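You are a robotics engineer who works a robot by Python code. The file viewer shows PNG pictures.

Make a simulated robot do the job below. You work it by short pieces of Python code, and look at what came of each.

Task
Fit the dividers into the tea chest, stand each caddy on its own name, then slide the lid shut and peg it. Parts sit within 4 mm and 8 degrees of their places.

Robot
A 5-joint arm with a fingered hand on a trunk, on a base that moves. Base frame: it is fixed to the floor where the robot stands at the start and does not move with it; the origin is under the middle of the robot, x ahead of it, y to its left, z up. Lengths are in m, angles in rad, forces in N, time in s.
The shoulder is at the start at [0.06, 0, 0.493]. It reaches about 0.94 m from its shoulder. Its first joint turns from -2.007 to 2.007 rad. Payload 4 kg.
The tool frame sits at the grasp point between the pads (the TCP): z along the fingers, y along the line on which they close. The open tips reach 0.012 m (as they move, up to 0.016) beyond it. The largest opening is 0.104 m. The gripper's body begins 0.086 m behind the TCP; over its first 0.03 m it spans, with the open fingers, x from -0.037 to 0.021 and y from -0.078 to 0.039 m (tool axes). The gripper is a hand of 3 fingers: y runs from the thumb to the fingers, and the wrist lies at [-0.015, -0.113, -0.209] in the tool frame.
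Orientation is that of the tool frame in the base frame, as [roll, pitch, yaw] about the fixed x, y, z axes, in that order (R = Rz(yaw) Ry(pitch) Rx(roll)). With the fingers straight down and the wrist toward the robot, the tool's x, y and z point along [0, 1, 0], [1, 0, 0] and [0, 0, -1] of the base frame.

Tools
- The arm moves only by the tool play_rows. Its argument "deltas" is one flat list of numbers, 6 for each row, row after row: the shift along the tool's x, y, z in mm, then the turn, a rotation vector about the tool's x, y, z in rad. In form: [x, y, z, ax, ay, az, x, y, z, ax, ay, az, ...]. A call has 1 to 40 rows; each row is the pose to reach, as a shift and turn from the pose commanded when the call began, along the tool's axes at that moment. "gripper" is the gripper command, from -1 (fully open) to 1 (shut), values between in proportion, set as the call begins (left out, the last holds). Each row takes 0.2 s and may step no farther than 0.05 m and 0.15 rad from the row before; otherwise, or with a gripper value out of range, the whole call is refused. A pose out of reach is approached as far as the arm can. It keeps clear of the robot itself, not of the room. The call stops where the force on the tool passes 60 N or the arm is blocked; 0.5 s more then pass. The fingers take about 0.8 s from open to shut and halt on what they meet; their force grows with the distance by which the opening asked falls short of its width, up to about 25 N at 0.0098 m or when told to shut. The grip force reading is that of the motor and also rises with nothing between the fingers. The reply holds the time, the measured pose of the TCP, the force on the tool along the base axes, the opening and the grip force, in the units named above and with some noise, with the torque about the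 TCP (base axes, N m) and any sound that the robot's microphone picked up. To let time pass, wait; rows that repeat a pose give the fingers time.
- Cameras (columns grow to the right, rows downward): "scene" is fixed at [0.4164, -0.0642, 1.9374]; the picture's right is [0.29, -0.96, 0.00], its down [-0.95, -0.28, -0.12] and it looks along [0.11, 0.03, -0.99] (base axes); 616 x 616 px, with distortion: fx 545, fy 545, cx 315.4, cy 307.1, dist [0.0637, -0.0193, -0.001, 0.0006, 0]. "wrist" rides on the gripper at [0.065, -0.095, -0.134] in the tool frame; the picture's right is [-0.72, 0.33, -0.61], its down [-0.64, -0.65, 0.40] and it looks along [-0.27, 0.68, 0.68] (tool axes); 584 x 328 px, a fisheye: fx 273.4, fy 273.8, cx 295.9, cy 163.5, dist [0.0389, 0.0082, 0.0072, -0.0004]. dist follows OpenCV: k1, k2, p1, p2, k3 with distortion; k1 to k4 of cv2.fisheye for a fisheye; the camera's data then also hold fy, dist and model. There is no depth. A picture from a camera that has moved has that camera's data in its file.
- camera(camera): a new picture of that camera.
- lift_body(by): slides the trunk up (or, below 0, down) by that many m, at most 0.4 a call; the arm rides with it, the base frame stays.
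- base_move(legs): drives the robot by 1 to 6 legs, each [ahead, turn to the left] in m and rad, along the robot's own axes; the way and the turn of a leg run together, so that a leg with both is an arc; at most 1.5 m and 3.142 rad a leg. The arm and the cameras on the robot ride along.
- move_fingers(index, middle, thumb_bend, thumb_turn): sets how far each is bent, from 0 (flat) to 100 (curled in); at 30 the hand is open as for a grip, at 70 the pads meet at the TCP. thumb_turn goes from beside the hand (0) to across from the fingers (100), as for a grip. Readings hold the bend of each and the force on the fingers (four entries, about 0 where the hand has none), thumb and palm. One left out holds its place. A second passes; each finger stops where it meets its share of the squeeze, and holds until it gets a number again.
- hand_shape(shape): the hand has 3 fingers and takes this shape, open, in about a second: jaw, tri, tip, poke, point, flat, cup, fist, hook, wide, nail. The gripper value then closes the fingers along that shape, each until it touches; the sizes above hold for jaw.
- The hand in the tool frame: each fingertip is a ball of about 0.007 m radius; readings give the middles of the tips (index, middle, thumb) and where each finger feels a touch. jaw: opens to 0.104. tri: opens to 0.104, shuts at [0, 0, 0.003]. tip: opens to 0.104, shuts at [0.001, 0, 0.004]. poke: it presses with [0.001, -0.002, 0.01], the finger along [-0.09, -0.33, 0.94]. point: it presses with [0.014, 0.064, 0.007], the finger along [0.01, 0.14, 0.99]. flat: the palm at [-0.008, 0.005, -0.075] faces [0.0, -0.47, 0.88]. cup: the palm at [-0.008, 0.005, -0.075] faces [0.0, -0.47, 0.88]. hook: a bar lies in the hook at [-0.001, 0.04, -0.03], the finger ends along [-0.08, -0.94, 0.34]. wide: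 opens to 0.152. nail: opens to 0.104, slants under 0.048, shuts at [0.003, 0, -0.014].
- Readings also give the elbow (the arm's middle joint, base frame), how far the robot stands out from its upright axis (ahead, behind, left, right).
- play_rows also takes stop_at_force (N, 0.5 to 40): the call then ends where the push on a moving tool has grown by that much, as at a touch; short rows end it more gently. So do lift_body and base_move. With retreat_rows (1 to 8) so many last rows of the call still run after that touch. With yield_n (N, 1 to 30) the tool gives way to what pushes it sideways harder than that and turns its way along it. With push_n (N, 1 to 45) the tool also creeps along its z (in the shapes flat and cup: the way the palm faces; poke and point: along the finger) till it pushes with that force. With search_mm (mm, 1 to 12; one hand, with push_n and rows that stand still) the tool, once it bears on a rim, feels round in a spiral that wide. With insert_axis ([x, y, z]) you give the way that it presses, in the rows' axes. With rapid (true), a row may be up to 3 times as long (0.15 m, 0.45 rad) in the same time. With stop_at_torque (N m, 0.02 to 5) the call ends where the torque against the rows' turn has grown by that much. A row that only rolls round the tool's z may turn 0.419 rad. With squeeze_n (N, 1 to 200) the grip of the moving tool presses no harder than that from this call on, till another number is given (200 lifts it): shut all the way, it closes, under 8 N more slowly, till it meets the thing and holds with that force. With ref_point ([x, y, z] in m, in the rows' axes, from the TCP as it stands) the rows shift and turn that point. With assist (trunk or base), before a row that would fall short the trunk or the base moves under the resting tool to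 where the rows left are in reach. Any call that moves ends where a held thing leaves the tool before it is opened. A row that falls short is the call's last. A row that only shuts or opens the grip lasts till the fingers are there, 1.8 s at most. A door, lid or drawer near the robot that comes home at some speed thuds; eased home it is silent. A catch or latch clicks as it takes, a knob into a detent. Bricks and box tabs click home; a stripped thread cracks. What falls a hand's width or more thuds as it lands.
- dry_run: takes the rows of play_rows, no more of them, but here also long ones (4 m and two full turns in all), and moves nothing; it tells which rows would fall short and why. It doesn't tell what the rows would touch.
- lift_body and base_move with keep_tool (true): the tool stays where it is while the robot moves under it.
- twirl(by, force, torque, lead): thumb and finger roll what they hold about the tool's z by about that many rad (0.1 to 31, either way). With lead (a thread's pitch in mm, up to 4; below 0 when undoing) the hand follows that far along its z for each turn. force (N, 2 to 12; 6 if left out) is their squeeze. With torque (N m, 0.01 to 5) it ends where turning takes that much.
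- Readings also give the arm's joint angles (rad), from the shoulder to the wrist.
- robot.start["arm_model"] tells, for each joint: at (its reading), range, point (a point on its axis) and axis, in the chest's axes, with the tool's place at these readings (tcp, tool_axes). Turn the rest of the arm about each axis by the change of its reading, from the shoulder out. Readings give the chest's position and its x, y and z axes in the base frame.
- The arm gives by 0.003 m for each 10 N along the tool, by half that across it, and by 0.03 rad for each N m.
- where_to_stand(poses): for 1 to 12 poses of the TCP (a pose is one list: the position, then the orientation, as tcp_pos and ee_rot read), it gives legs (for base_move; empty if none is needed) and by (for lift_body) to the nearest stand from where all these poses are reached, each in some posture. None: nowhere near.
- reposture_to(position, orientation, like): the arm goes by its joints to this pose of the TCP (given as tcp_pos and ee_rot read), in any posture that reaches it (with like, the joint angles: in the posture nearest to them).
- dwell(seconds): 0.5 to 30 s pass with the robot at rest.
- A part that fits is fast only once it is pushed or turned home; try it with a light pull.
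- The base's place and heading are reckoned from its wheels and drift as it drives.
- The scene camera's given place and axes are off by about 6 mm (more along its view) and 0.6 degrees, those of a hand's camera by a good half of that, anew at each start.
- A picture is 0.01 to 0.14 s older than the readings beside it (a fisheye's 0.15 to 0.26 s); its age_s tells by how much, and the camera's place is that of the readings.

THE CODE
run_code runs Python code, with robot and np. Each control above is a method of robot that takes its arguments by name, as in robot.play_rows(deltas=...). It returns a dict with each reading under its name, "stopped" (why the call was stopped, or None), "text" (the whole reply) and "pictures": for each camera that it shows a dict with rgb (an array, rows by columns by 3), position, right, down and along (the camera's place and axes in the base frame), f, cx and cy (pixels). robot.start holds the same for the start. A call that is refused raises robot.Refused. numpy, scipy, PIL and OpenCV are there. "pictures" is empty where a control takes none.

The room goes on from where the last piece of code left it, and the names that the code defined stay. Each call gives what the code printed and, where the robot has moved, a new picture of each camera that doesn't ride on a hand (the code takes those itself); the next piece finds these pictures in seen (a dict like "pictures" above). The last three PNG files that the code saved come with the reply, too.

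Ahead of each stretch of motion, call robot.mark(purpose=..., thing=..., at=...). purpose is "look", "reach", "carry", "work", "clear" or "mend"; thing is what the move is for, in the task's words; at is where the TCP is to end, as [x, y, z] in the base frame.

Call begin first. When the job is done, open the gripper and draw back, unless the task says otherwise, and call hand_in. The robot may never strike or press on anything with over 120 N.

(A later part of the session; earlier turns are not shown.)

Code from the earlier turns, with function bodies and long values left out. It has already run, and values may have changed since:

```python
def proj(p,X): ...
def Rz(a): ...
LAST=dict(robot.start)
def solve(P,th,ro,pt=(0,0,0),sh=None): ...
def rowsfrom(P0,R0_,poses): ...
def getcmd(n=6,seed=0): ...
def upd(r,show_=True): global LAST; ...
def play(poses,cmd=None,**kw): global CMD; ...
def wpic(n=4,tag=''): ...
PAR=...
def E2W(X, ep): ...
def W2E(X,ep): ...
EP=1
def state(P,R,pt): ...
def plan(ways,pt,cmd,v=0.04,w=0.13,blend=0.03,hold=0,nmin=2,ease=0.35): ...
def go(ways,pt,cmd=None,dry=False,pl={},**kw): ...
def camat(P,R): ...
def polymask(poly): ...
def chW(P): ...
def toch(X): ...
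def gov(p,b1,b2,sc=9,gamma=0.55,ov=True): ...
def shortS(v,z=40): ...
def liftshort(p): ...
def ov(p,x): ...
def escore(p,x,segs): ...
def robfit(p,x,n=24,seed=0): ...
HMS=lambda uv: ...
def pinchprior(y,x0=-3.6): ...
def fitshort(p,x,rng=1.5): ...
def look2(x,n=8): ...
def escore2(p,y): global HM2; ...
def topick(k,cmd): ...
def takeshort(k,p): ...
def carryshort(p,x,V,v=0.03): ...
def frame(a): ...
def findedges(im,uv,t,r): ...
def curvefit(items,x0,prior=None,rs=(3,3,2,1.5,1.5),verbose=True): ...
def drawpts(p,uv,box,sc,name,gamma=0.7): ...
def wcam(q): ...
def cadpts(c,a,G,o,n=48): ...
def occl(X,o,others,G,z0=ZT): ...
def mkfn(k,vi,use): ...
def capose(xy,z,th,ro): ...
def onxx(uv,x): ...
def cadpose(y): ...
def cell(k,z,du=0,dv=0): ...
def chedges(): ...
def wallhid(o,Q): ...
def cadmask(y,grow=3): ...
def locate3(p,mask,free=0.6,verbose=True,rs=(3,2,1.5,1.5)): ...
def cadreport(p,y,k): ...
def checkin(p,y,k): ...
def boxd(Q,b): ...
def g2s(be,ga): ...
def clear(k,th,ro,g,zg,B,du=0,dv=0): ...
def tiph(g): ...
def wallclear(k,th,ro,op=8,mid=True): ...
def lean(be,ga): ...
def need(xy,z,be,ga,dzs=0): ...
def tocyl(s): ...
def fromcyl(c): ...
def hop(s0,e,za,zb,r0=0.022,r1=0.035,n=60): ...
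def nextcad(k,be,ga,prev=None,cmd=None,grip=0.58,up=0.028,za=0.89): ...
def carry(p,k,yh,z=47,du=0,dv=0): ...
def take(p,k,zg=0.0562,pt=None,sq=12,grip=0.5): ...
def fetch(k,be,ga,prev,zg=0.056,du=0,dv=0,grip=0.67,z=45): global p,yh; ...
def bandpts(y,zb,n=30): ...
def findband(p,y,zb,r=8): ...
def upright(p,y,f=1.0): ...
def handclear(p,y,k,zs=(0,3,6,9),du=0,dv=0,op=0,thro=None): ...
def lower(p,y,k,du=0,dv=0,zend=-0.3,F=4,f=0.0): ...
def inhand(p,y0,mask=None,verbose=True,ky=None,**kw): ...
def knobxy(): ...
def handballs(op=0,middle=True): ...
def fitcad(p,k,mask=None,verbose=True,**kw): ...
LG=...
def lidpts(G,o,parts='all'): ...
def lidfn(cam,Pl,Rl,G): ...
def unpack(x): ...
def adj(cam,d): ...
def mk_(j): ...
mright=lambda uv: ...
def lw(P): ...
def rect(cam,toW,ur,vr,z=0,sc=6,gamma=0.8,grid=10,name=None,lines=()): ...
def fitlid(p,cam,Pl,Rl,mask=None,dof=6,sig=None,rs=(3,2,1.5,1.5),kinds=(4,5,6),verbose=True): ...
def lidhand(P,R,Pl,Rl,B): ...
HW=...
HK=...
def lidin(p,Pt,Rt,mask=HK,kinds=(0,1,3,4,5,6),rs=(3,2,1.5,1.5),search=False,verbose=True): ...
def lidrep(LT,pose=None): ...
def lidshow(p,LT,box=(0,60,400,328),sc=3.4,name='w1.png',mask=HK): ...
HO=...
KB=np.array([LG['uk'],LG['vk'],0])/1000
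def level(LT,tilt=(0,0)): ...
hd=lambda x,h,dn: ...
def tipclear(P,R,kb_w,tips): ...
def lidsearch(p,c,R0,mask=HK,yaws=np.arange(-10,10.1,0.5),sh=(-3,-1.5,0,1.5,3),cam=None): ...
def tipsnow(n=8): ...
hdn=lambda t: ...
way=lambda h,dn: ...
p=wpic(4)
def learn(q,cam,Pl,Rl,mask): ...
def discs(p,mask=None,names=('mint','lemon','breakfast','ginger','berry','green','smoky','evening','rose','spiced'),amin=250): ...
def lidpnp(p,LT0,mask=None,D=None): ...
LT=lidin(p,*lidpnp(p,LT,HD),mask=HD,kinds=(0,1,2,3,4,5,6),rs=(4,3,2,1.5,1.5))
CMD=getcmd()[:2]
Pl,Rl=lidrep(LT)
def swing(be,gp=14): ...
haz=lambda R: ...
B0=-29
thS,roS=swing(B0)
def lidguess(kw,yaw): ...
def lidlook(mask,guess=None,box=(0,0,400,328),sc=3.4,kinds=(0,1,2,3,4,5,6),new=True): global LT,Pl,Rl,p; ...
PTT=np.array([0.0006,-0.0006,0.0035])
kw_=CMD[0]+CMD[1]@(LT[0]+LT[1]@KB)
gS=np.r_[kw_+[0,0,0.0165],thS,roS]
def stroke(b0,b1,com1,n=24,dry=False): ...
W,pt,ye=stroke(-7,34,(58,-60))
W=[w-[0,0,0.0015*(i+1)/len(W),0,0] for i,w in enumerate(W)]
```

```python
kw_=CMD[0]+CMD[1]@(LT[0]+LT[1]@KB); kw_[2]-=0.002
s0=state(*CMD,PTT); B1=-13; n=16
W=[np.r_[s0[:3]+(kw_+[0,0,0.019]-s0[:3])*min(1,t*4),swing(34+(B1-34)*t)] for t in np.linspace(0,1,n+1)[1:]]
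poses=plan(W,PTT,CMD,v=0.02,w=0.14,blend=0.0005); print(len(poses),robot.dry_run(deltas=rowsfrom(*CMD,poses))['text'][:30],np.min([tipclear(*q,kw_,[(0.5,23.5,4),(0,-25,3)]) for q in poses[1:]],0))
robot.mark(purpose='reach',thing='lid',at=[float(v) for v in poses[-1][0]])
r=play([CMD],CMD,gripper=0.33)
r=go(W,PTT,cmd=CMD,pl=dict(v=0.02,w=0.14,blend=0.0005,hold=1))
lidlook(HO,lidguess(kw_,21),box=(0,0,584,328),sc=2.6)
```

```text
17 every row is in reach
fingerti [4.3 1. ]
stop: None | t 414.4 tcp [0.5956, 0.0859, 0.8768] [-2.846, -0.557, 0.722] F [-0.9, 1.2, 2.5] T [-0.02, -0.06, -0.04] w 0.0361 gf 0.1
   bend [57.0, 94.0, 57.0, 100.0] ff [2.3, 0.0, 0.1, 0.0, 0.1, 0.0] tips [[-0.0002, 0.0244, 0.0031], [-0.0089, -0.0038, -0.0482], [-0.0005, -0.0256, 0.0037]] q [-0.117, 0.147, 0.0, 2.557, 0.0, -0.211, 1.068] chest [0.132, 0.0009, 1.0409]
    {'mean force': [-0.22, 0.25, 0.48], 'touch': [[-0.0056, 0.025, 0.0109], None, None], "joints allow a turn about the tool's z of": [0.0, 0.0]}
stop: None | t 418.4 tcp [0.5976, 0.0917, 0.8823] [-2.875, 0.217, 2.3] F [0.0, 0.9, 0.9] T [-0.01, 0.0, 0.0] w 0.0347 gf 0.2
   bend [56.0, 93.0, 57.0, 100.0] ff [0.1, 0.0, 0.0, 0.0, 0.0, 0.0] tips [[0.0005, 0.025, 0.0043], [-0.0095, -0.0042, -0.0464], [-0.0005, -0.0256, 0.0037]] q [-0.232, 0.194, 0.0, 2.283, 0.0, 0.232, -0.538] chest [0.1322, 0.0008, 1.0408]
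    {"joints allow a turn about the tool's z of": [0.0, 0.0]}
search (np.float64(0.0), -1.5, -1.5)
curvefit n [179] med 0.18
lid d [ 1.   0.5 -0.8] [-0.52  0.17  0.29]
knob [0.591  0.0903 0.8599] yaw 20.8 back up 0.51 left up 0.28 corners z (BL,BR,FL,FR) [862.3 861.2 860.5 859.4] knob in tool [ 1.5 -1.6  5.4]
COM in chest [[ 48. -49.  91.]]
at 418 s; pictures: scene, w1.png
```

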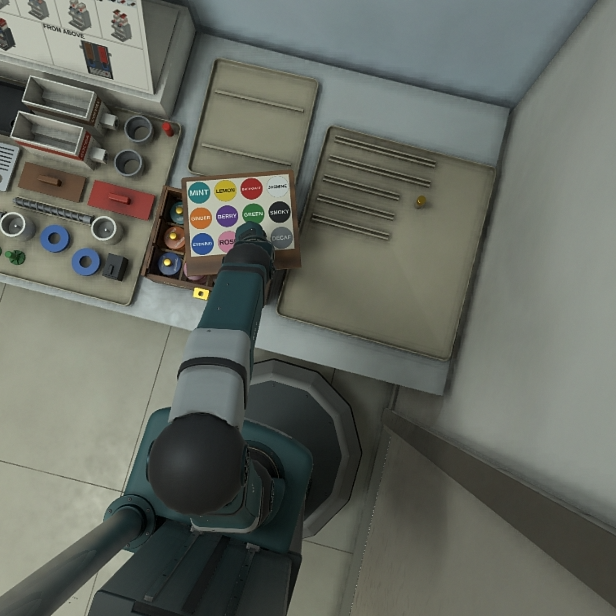

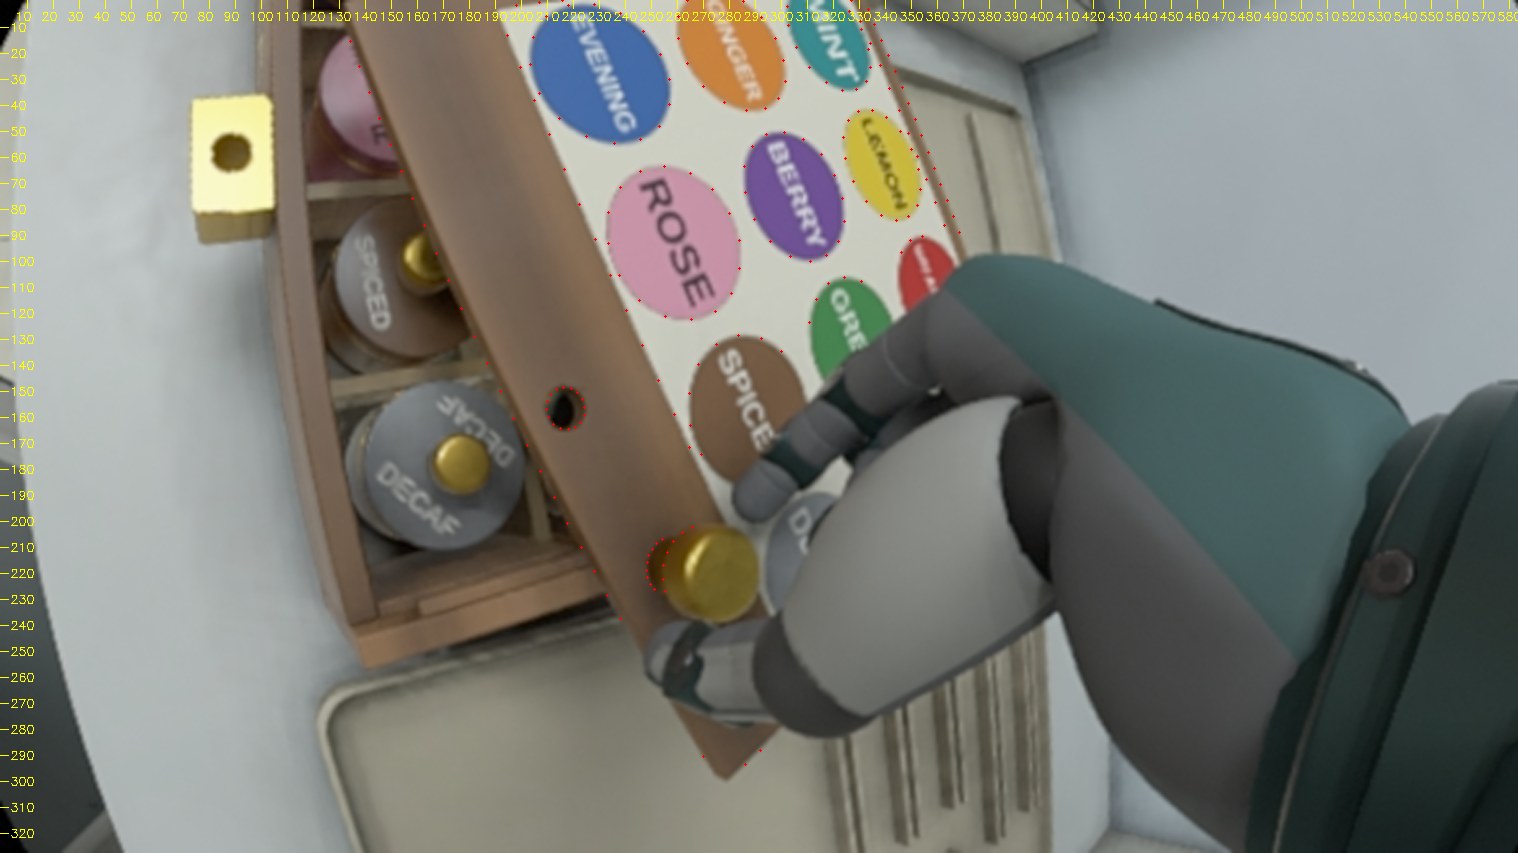

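```python
kw_=CMD[0]+CMD[1]@(LT[0]+LT[1]@KB); gS=np.r_[kw_+[0,0,0.0162],swing(B1)]
r=go([gS],PTT,cmd=CMD,pl=dict(v=0.004))
r=play([CMD],CMD,gripper=1,squeeze_n=12)
lidlook(HK,lidguess(kw_,20.8))
print('tips in lid frame',np.round((np.array(LAST['fingertips'])-LT[0]-LT[1]@KB)@LT[1]*1000,1))
W,pt,ye=stroke(B1,-1.5,(54,-58),n=12)
```

```text
stop: None | t 419.1 tcp [0.595, 0.0903, 0.8777] [-2.875, 0.217, 2.297] F [0.2, -0.4, 0.2] T [-0.02, 0.01, -0.01] w 0.0347 gf 0.1
   bend [56.0, 93.0, 57.0, 100.0] ff [0.0, 0.1, 0.0, 0.0, 0.0, 0.1] tips [[0.0005, 0.025, 0.0043], [-0.0095, -0.0042, -0.0464], [-0.0005, -0.0256, 0.0037]] q [-0.232, 0.199, 0.0, 2.29, 0.0, 0.218, -0.536] chest [0.1322, 0.0008, 1.0408]
    {"joints allow a turn about the tool's z of": [0.0, 0.0]}
stop: None | t 420.6 tcp [0.5948, 0.0899, 0.8773] [-2.874, 0.215, 2.297] F [-0.5, -0.3, -0.3] T [-0.01, 0.02, 0.01] w 0.0196 gf 11.9
   bend [63.0, 96.0, 62.0, 100.0] ff [10.9, 0.0, 0.0, 0.1, 11.1, 0.0] tips [[0.0004, 0.0163, 0.0039], [-0.0075, -0.0029, -0.052], [0.0003, -0.0177, 0.0013]] q [-0.232, 0.199, 0.0, 2.29, 0.0, 0.218, -0.536] chest [0.1322, 0.0008, 1.0408]
    {'mean force': [-0.11, 0.11, 0.2], 'touch': [[0.0007, 0.0126, 0.0016], None, [-0.0001, -0.0115, 0.002]], "joints allow a turn about the tool's z of": [0.0, 0.0]}
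search (np.float64(0.0), 1.5, 0)
curvefit n [180] med 0.19
lid d [ 0.1 -1.4 -1.8] [-0.38  0.28 -0.2 ]
knob [0.5917 0.0904 0.8612] yaw 21.0 back up 0.21 left up 0.42 corners z (BL,BR,FL,FR) [863.1 861.4 862.3 860.7] knob in tool [-0.6 -0.9  0.5]
COM in chest [[ 49. -49.  92.]]
tips in lid frame [[ 15.1   4.7  10.4]
 [  9.1   8.3  69.6]
 [-16.   -4.1  21.2]]
yaw to 0.1 knob [[ -33. -101.  106.]]
at 421 s; pictures: scene, w1.png
```

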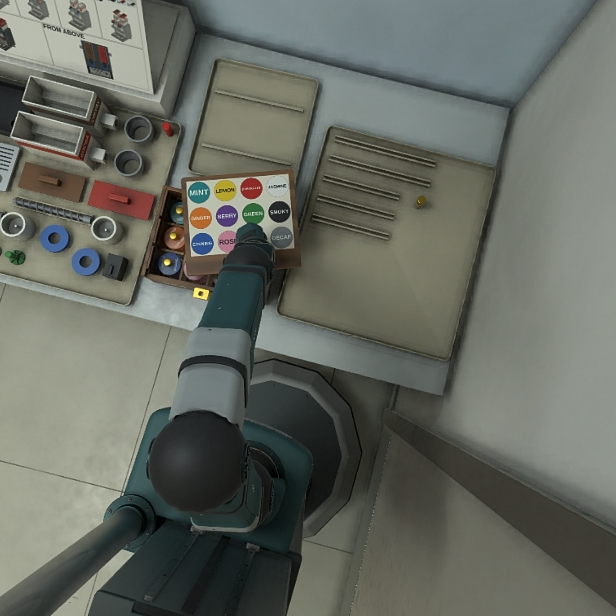

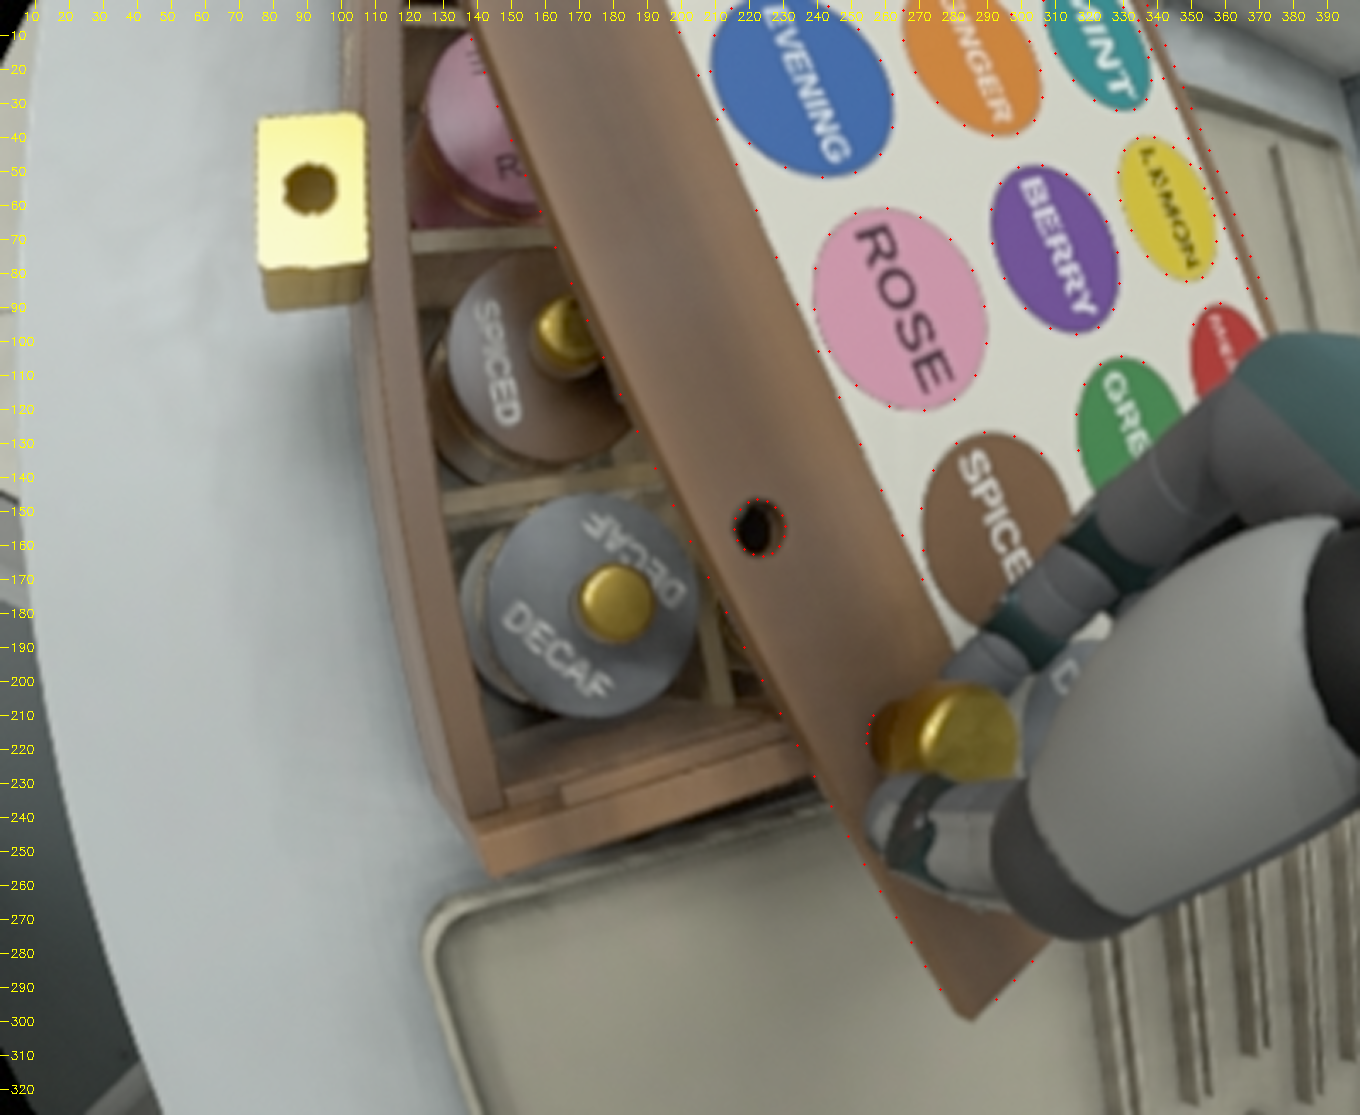

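```python
W,pt,ye=stroke(B1,-1.0,(56,-62),n=12)
robot.mark(purpose='work',thing='lid',at=[float(v) for v in solve(W[-1][:3],*W[-1][3:],pt)[0]])
r=go(W,pt,cmd=CMD,pl=dict(v=0.02,w=0.1,blend=0.0005,hold=2))
lidlook(HK,lidguess(W[-1][:3]-[0,0,0.0154],ye+4),box=(0,0,584,328),sc=2.6)
print('tips in lid frame',np.round((np.array(LAST['fingertips'])-LT[0]-LT[1]@KB)@LT[1]*1000,1), toch(Pl+Rl@KB))
```

```text
yaw to -1.3 knob [[ -32. -103.  106.]]
stop: None | t 422.6 tcp [0.5793, 0.1058, 0.8794] [-2.883, 0.019, 1.854] F [-0.2, 0.2, 0.8] T [-0.01, 0.04, 0.04] w 0.0192 gf 12.2
   bend [63.0, 100.0, 62.0, 100.0] ff [10.0, 0.1, 0.0, 0.0, 9.6, 0.1] tips [[-0.0012, 0.0152, 0.0046], [-0.0081, -0.0021, -0.0578], [0.0008, -0.016, 0.002]] q [-0.234, 0.187, 0.0, 2.297, 0.0, 0.272, -0.054] chest [0.1323, 0.0009, 1.0408]
    {'mean force': [-0.19, 0.01, 0.52], 'touch': [[0.0, 0.0122, 0.001], None, [-0.0001, -0.0116, 0.002]], "joints allow a turn about the tool's z of": [0.0, 0.0]}
search (np.float64(3.5), 3, -1.5)
curvefit n [209] med 0.14
lid d [-0.2 -1.3  0.3] [0.73 0.84 1.  ]
knob [0.5762 0.1065 0.8622] yaw 5.03 back up -0.8 left up 0.44 corners z (BL,BR,FL,FR) [860.9 859.1 863.7 861.9] knob in tool [-0.4 -0.4 -0.7]
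COM in chest [[ 51. -53.  91.]]
tips in lid frame [[ 13.9   1.5   9.3]
 [ 12.4  -4.   74.2]
 [-15.8  -1.7  19. ]] [[ -31.2678 -103.2585   91.9768]]
at 423 s; pictures: scene, w1.png
```

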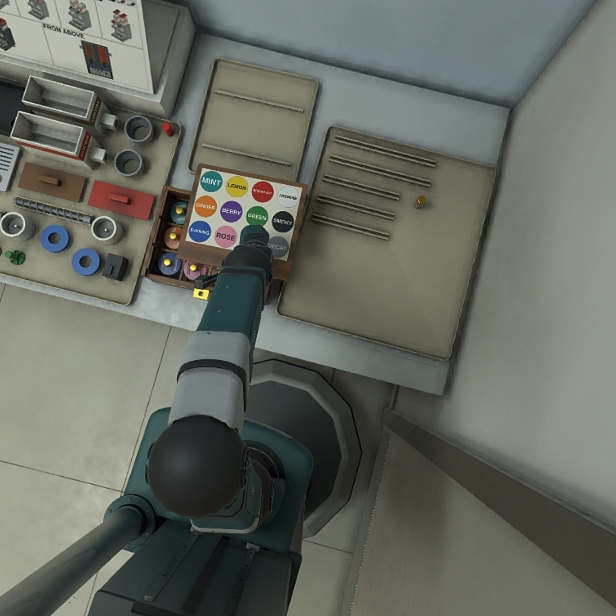

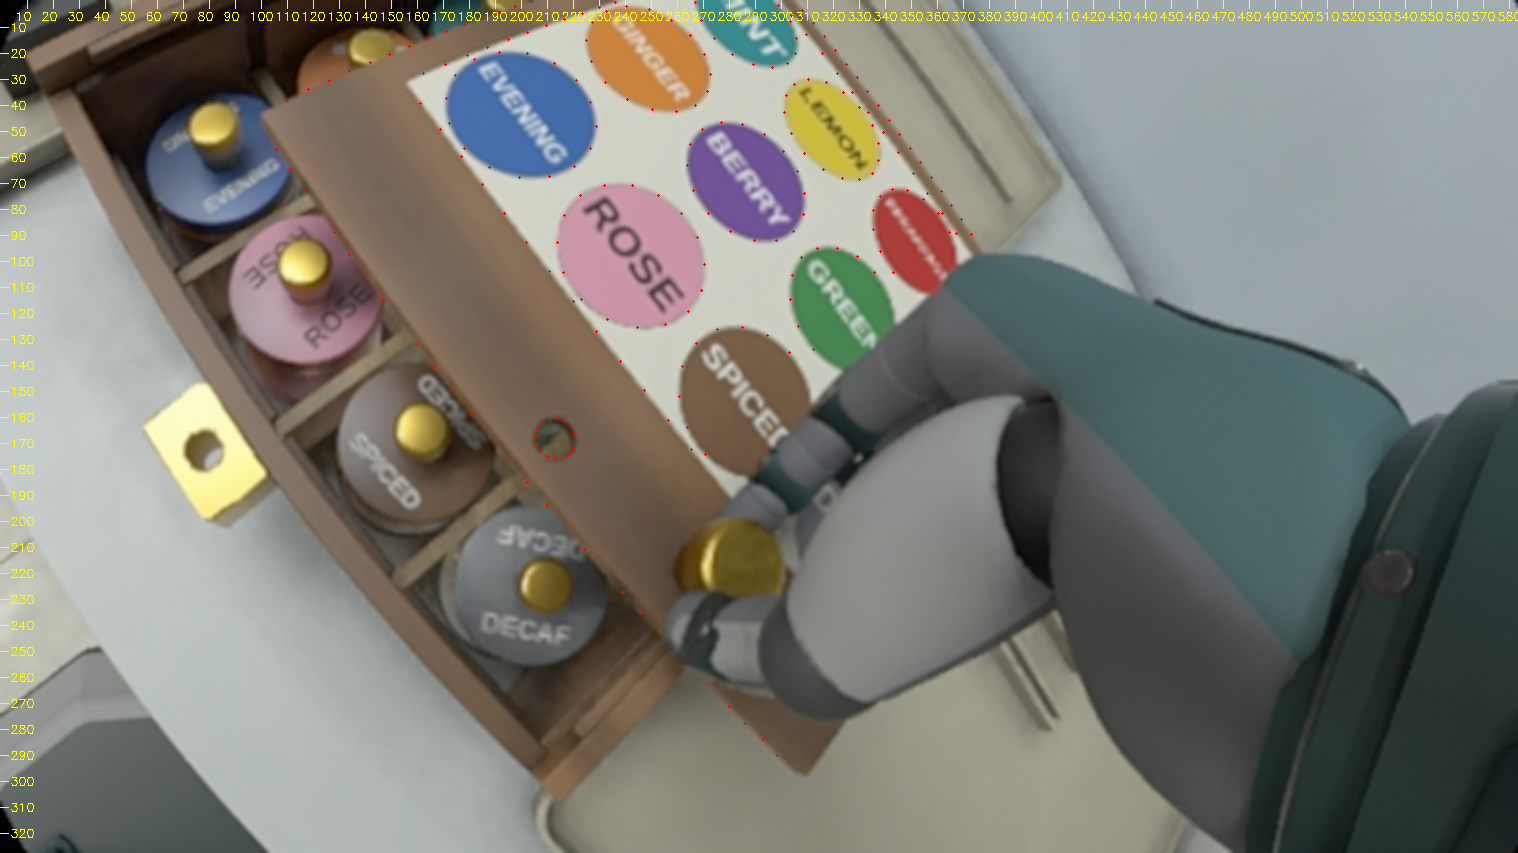

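```python
kw_=CMD[0]+CMD[1]@(LT[0]+LT[1]@KB); kw_[2]=0.8595
PT3=np.array([-0.0015,0.0003,0.0128]); th4,ro4,_=lean(0,0); s0=state(*CMD,PT3); g3=np.r_[kw_,th4,ro4]
robot.mark(purpose='reach',thing='lid',at=[float(v) for v in solve(kw_,th4,ro4,PT3)[0]])
r=play([CMD],CMD,gripper=0.33)
r=go([s0+[0,0,0.012,0,0],g3+[0,0,0.025,0,0]],PT3,cmd=CMD,pl=dict(v=0.012,w=0.12,blend=0.006))
r=upd(robot.hand_shape(shape='jaw')); MID=True
lidlook(HW,lidguess(kw_,5),box=(0,0,584,328),sc=2.6)
```

```text
stop: None | t 423.7 tcp [0.5793, 0.1057, 0.8797] [-2.884, 0.019, 1.854] F [0.1, 0.3, 0.7] T [0.0, -0.01, -0.01] w 0.033 gf 0.1
   bend [56.0, 94.0, 58.0, 100.0] ff [0.0, 0.0, 0.1, 0.0, 0.1, 0.0] tips [[-0.0001, 0.0245, 0.0036], [-0.0094, -0.0038, -0.0489], [-0.0004, -0.0254, 0.0029]] q [-0.234, 0.185, 0.0, 2.299, 0.0, 0.271, -0.054] chest [0.1322, 0.0008, 1.0408]
    {'mean force': [-0.04, -0.15, -0.41], "joints allow a turn about the tool's z of": [0.0, 0.0]}
stop: None | t 425.0 tcp [0.5788, 0.1076, 0.8968] [-3.121, 0.007, 1.813] F [0.1, -0.3, 0.6] T [-0.02, -0.02, 0.01] w 0.033 gf 0.0
   bend [56.0, 93.0, 58.0, 100.0] ff [0.0, 0.1, 0.0, 0.1, 0.0, 0.0] tips [[-0.0001, 0.0245, 0.0036], [-0.0091, -0.0046, -0.0476], [-0.0001, -0.0251, 0.0035]] q [-0.232, 0.061, 0.0, 2.471, 0.0, -0.019, -0.012] chest [0.1322, 0.0008, 1.0408]
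    {"joints allow a turn about the tool's z of": [0.0, 0.0]}
stop: None | t 425.9 tcp [0.5793, 0.1078, 0.8968] [-3.13, 0.008, 1.813] F [-0.8, 0.1, 0.8] T [0.01, 0.02, 0.01] w 0.0963 gf 0.1
   bend [31.0, 33.0, 34.0, 97.0] ff [0.1, 0.0, 0.1, 0.1, 0.0, 0.1] tips [[0.0053, 0.056, 0.0032], [-0.0107, 0.0551, 0.0047], [-0.0009, -0.0586, 0.0024]] q [-0.234, 0.061, 0.0, 2.477, 0.0, -0.031, -0.012] chest [0.1322, 0.0008, 1.0408]
search (np.float64(-0.5), 0, 1.5)
curvefit n [266] med 0.17
lid d [-1.2 -1.4 -1.2] [-0.29  0.45 -0.16]
knob [0.5751 0.1062 0.8599] yaw 4.66 back up 0.21 left up 0.49 corners z (BL,BR,FL,FR) [862.  860.  861.2 859.3] knob in tool [-1.7 -0.9 19.4]
COM in chest [[ 51. -53.  90.]]
at 426 s; pictures: scene, w1.png
```

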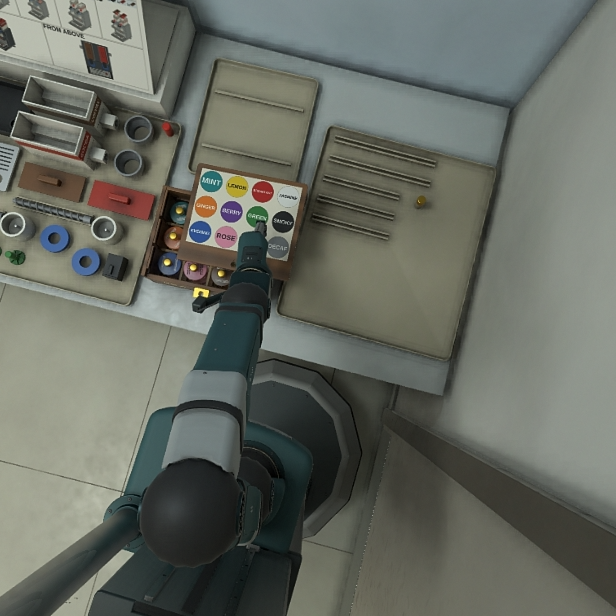

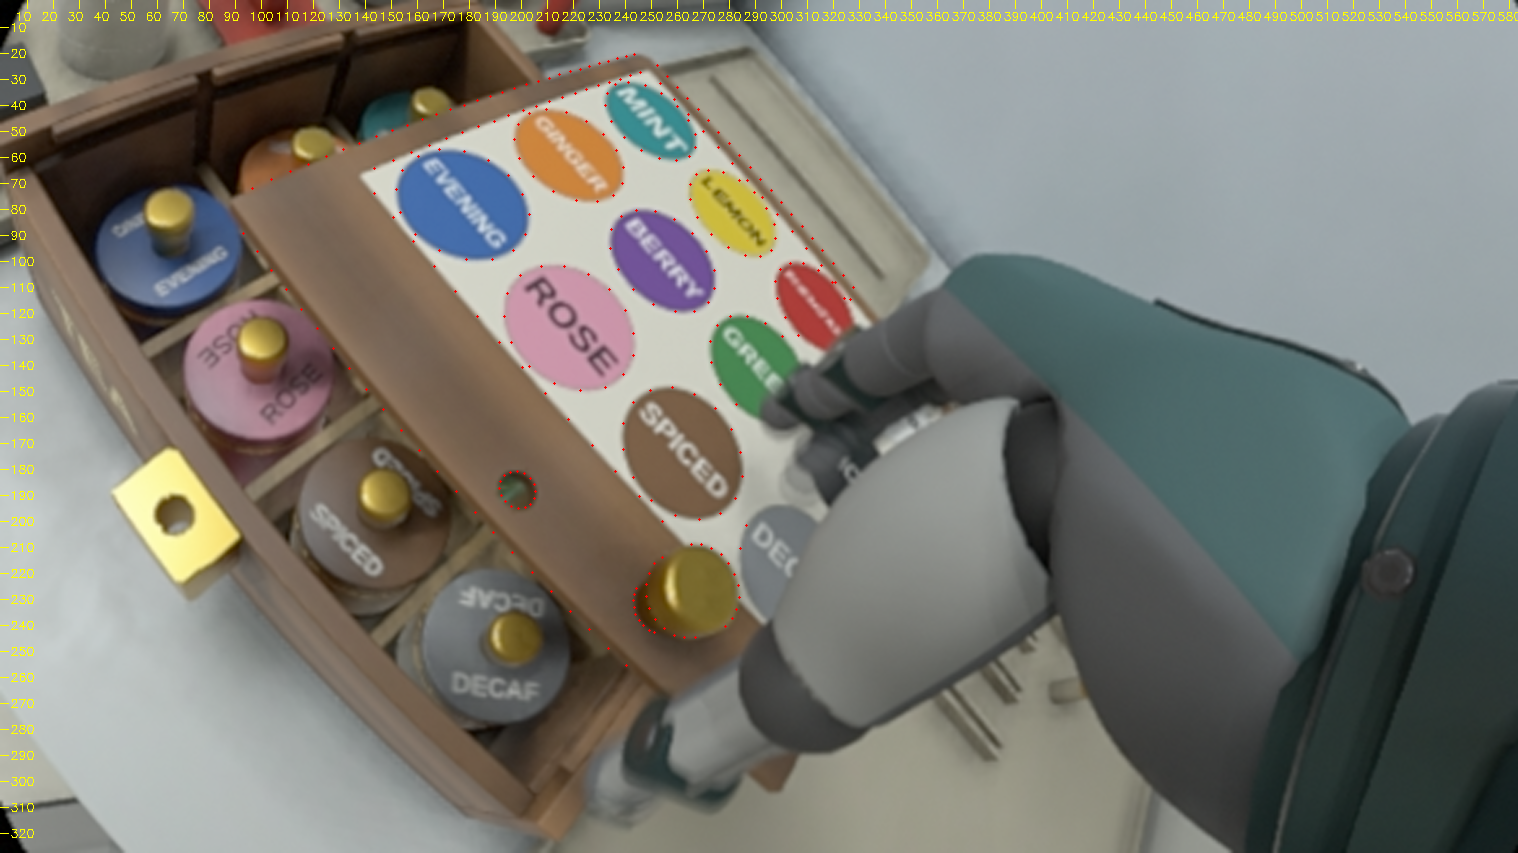

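```python
PL3=p; LT3=LT
kw_=CMD[0]+CMD[1]@(LT[0]+LT[1]@KB); g3=np.r_[kw_,th4,ro4]
r=go([g3+[0,0,0.012,0,0],g3],PT3,cmd=CMD,pl=dict(v=0.008,blend=0.004,hold=1),gripper=0.33)
lidlook(HO,lidguess(kw_,4.7),box=(150,100,400,328),sc=5)
print('knob base in tool',np.round(LT[0]*1000+LT[1]@KB*1000,1),np.round(np.degrees(LT[1][:,2]),1))
```

```text
stop: None | t 427.8 tcp [0.5773, 0.1069, 0.8716] [-3.13, 0.008, 1.813] F [-0.2, -0.4, 0.1] T [-0.01, -0.01, -0.01] w 0.0349 gf 0.1
   bend [57.0, 56.0, 56.0, 100.0] ff [0.2, 0.0, 0.0, 0.0, 0.0, 0.0] tips [[0.0064, 0.0244, 0.0037], [-0.0114, 0.0255, 0.0036], [0.0002, -0.0246, 0.0023]] q [-0.232, 0.133, 0.0, 2.498, 0.0, -0.124, -0.012] chest [0.1322, 0.0008, 1.0408]
    {"joints allow a turn about the tool's z of": [0.0, 0.0]}
search (np.float64(0.0), 1.5, 1.5)
curvefit n [255] med 0.18
lid d [-1.1 -0.9 -1.6] [-0.34  0.47 -0.01]
knob [0.5759 0.1065 0.8605] yaw 4.7 back up 0.27 left up 0.51 corners z (BL,BR,FL,FR) [862.9 860.8 861.9 859.9] knob in tool [-1.5  1.  -5.9]
COM in chest [[ 52. -53.  91.]]
knob base in tool [-1.4  1.1 12.1] [ -0.5  -0.3 -57.3]
at 428 s; pictures: scene, w1.png
```

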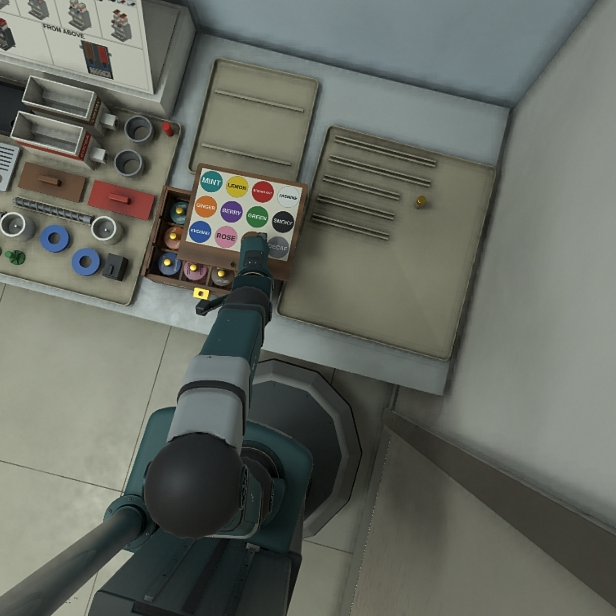

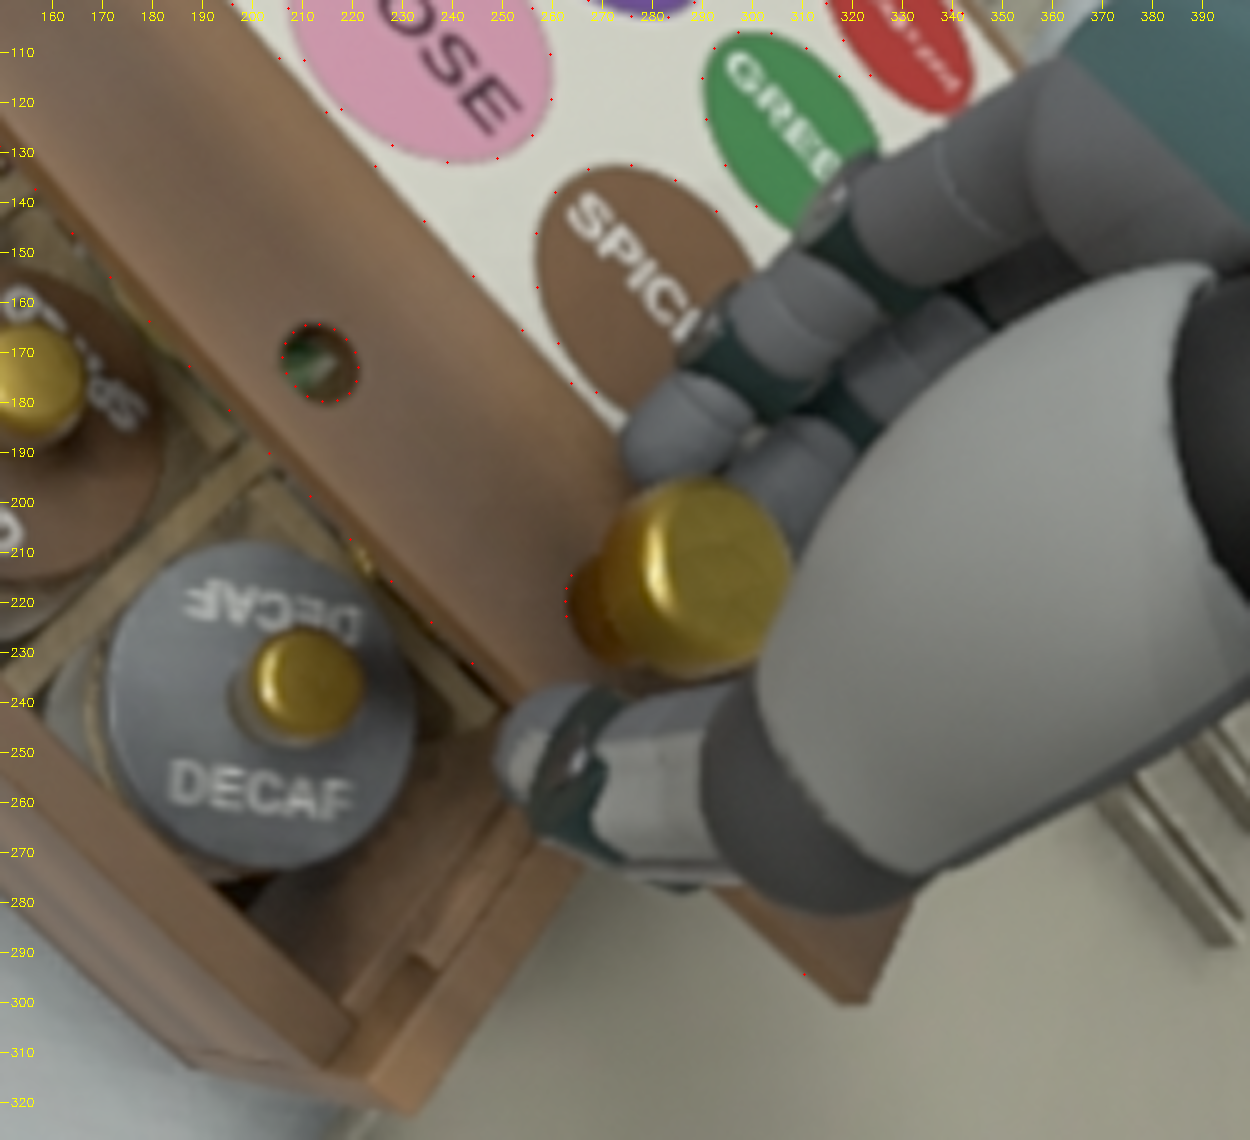

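```python
r=play([CMD]*3,CMD,gripper=1,squeeze_n=200)
lidlook(HK,box=(100,0,400,328),sc=3.6)
print('knob base in tool',np.round(LT[0]*1000+LT[1]@KB*1000,1),np.round(np.degrees(LT[1][:,2]),1))
print('tips in lid frame',np.round((np.array(LAST['fingertips'])-LT[0]-LT[1]@KB)@LT[1]*1000,1))
```

```text
stop: None | t 429.9 tcp [0.5781, 0.1059, 0.8721] [-3.132, 0.009, 1.813] F [-0.8, 1.3, 4.3] T [-0.18, -0.1, 0.04] w 0.0081 gf 25.1
   bend [72.0, 65.0, 65.0, 100.0] ff [34.5, 39.6, 0.0, 0.1, 23.3, 0.1] tips [[0.0053, 0.0008, 0.0016], [-0.0123, 0.0128, 0.0041], [0.001, -0.0099, 0.0011]] q [-0.229, 0.131, 0.0, 2.498, 0.0, -0.122, -0.016] chest [0.132, 0.0008, 1.0409]
    {'mean force': [0.14, 0.08, 0.82], 'touch': [[0.0029, 0.0031, -0.0006], [-0.0107, 0.0093, 0.0072], [-0.0002, -0.0082, 0.0005]], "joints allow a turn about the tool's z of": [0.0, 0.0]}
search (np.float64(-0.5), 3, 1.5)
curvefit n [255] med 0.2
lid d [-1.1 -1.7 -0.6] [ 0.91  0.55 -0.83]
knob [0.5781 0.1055 0.8625] yaw 5.03 back up -0.72 left up 0.92 corners z (BL,BR,FL,FR) [862.9 859.2 865.4 861.7] knob in tool [-3.2  3.3 -7.9]
COM in chest [[ 53. -54.  92.]]
knob base in tool [-2.9  3.1 10.1] [ -1.    0.6 -57.3]
tips in lid frame [[ -3.5   7.9   8.4]
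 [ 10.9  -7.8   6.3]
 [-13.5   2.2   8.8]]
at 430 s; pictures: scene, w1.png
```

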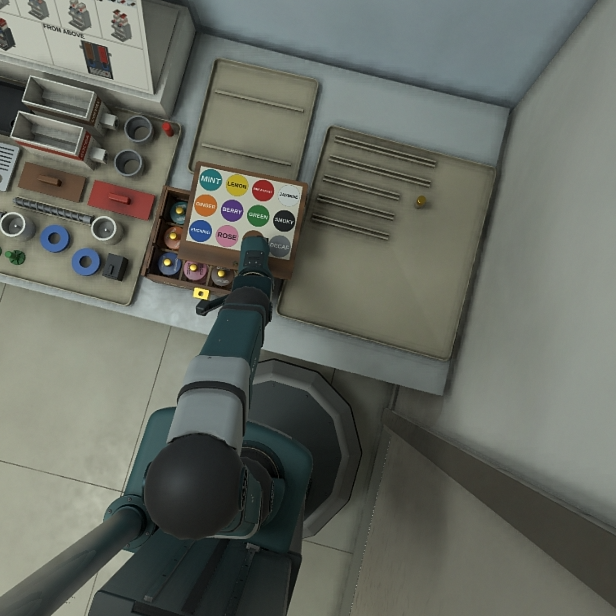

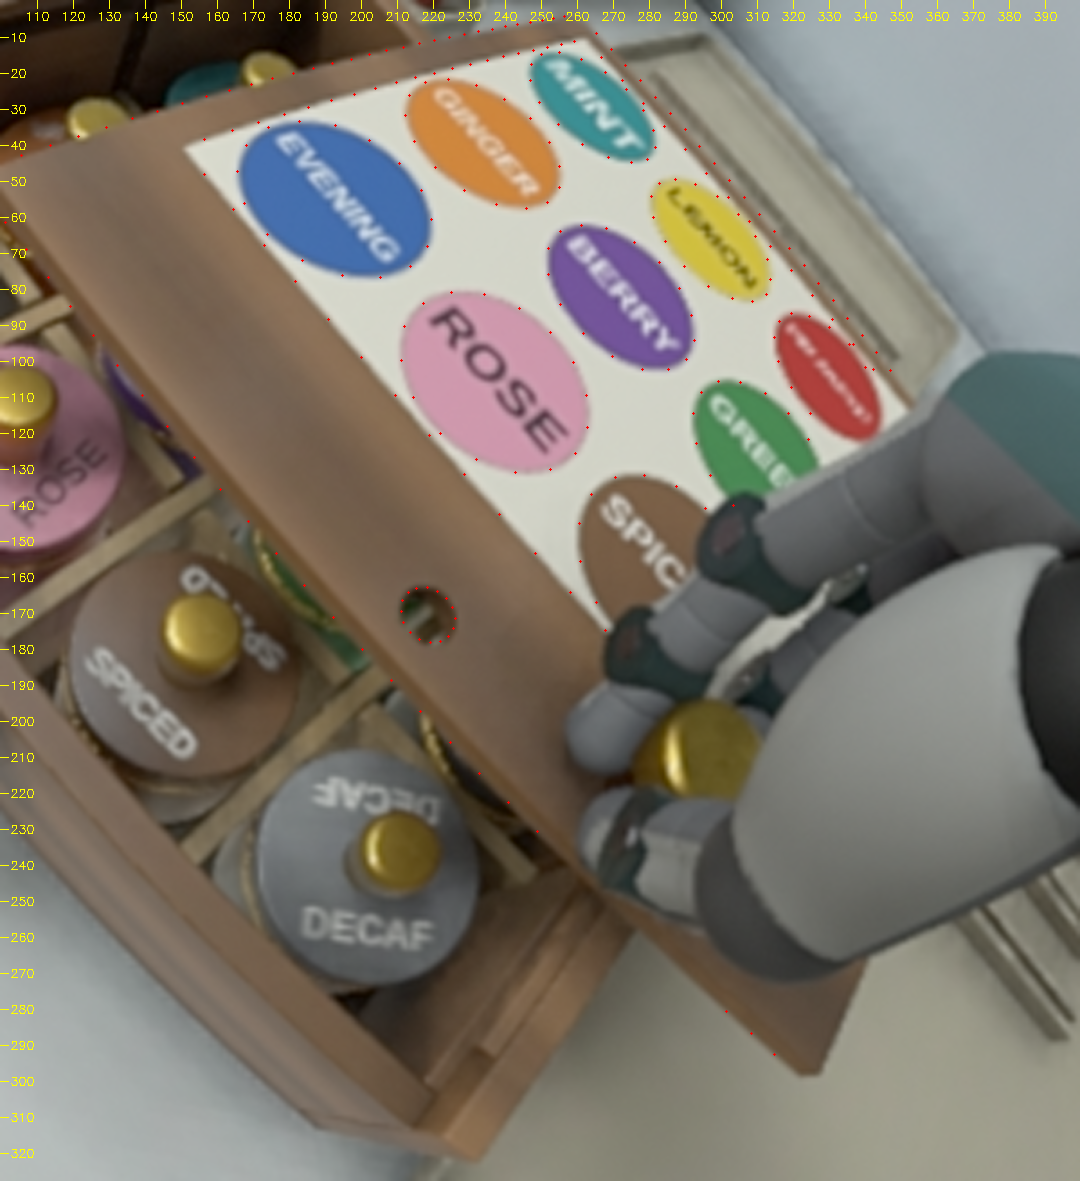

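```python
kb=LT[0]+LT[1]@KB; s0=state(*CMD,kb)
robot.mark(purpose='carry',thing='lid',at=[0.325,0.14,0.856])
r=go([s0+[0,0,0.018,0,0]],kb,cmd=CMD,pl=dict(v=0.006,hold=2))
lidlook(HK,box=(0,0,400,328),sc=3.4)
print('knob base in tool',np.round(LT[0]*1000+LT[1]@KB*1000,1),np.round(np.degrees(LT[1][:,2]),1))
```

```text
stop: stopped in row 7: the held thing left the tool; the commanded pose is now the measured one | t 432.0 tcp [0.5779, 0.1089, 0.8903] [-3.126, 0.006, 1.815] F [0.2, -0.1, 0.7] T [0.01, 0.01, -0.01] w 0.0001 gf 22.9
   bend [69.0, 71.0, 70.0, 100.0] ff [0.1, 0.0, 0.0, 0.1, 0.0, 0.0] tips [[0.006, 0.0047, 0.0047], [-0.011, 0.003, 0.0033], [0.0005, -0.0061, 0.0041]] q [-0.234, 0.077, 0.0, 2.484, 0.0, -0.051, -0.009] chest [0.1322, 0.0008, 1.0408]
    {'mean force': [-0.02, 0.75, -0.18], "joints allow a turn about the tool's z of": [0.0, 0.0], 'stopped in row 7': 'the held thing left the tool; the commanded pose is now the measured one'}
search (np.float64(5.5), 3, 0)
curvefit n [156] med 0.56
lid d [-0.3 -1.7 -0.5] [-0.81 -1.01  2.35]
knob [0.5769 0.1087 0.8803] yaw 8.18 back up 0.25 left up 0.02 corners z (BL,BR,FL,FR) [881.2 881.1 880.3 880.2] knob in tool [ 0.5  2.5 -7.7]
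COM in chest [[ 49. -46. 111.]]
knob base in tool [ 0.5  2.6 10.3] [ -0.   -0.3 -57.3]
at 432 s; pictures: scene, w1.png
```

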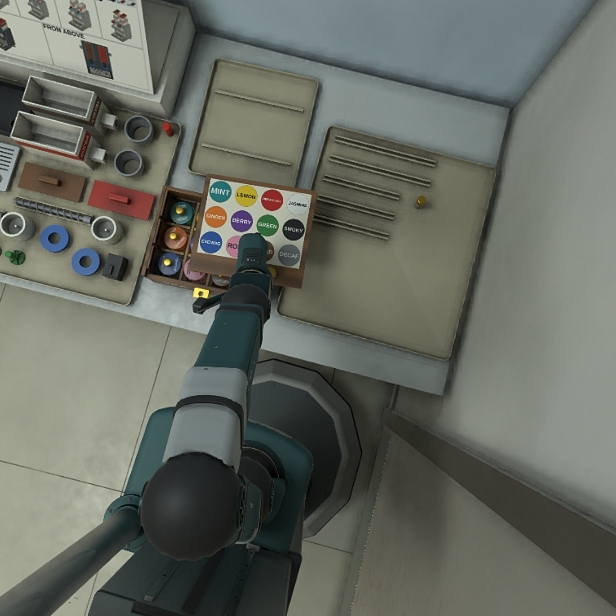

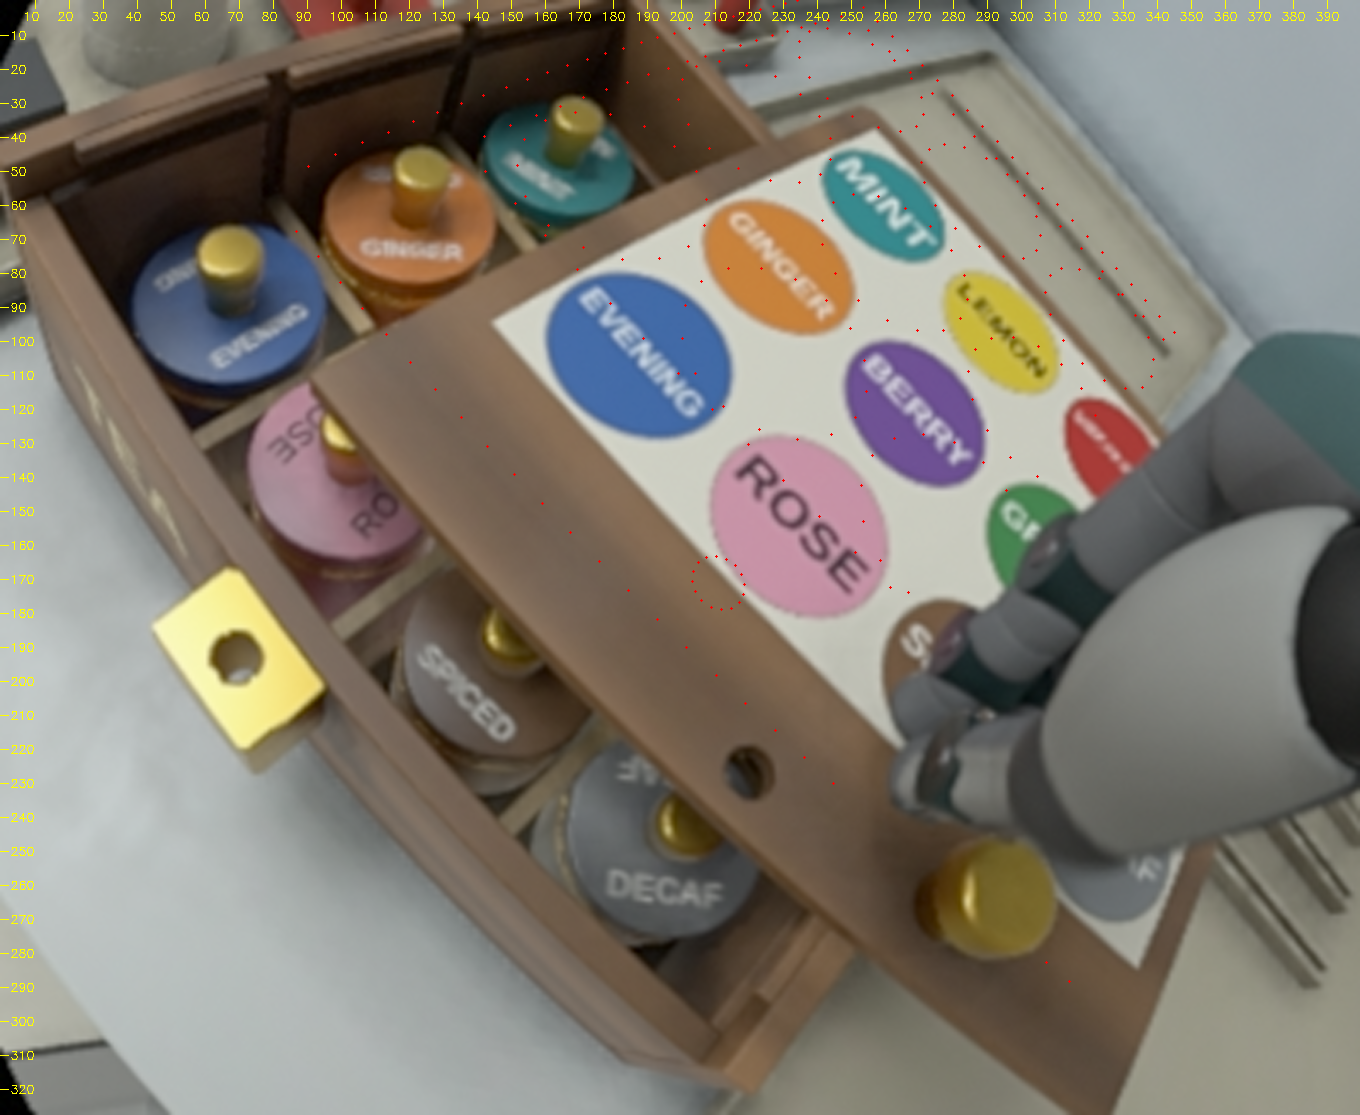

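```python
CMD=getcmd()[:2]; p=wpic(6); p['cmd']=CMD
HC=polymask([(258,235),(260,195),(284,160),(318,130),(360,90),(584,90),(584,328),(345,328),(345,252),(315,258),(290,246),(268,243)])
D={'evening':(187,104),'rose':(235,154),'ginger':(229,78),'berry':(269,121),'mint':(259,60),'lemon':(294,97)}
LT=lidin(p,*lidpnp(p,lidguess([0.555,0.075,0.86],2),D=D),mask=HC,kinds=(0,1,2,3,4,5,6)); Pl,Rl=lidrep(LT); print('COM',np.round(toch(Pl+Rl@[-0.015,0,0])),'knob',np.round(toch(Pl+Rl@KB)))
lidshow(p,LT,mask=HC,box=(0,0,400,328),sc=3.4)
cam0=camat(np.zeros(3),np.eye(3))
def lidmask(LT,pad=4):
    c=np.array([(LG['u0']-pad,-114.4-pad),(LG['u0']-pad,114.4+pad),(86.5+pad,114.4+pad),(86.5+pad,-114.4-pad)]); P=np.concatenate([np.linspace(a,b,15) for a,b in zip(c,np.roll(c,-1,0))])
    return polymask([tuple(v) for v in proj(cam0,LT[0]+np.c_[P,0*P[:,0]-2]/1000@LT[1].T)])
lm=lidmask(LT); G0=PAR['CH'].copy(); cm_=locate3(p,lambda uv:HC(uv)|lm(uv),free=1.0); print(PAR['CH'],G0); drawpts(p,p['huv'],(0,0,300,328),3.4,'w2.png')
Pt_,Rt_=p['true']; print('lid top in chest',toch(Pt_+Rt_@(LT[0]+LT[1]@KB)),np.degrees((Rt_@LT[1])[2,:2]))
```

```text
discs ['evening', 'rose', 'ginger', 'berry', 'mint', 'lemon'] res 0.7
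curvefit n [263] med 0.17
lid d [-0.3  0.8  0.3] [0.08 0.54 0.15]
knob [0.5703 0.0783 0.8605] yaw 7.26 back up -0.27 left up 0.02 corners z (BL,BR,FL,FR) [859.7 859.6 860.7 860.6] knob in tool [-27.6 -15.1  13. ]
COM [[ 41. -77.  90.]] knob [[ -39. -131.   90.]]
curvefit n [127] med 0.22
locate d mm [-0.9 -0.2 -1.2] deg [ 0.01 -0.19  0.07] chest [0.3 0.1] -0.06
[0.5996 0.2119 0.7702 0.0767 0.0571] [0.5993 0.2119 0.7702 0.0778 0.0571]
lid top in chest [[ -40.2004 -131.1119   89.0196]] [-0.0786  0.0118]
at 435 s; pictures: scene, w1.png, w2.png
```

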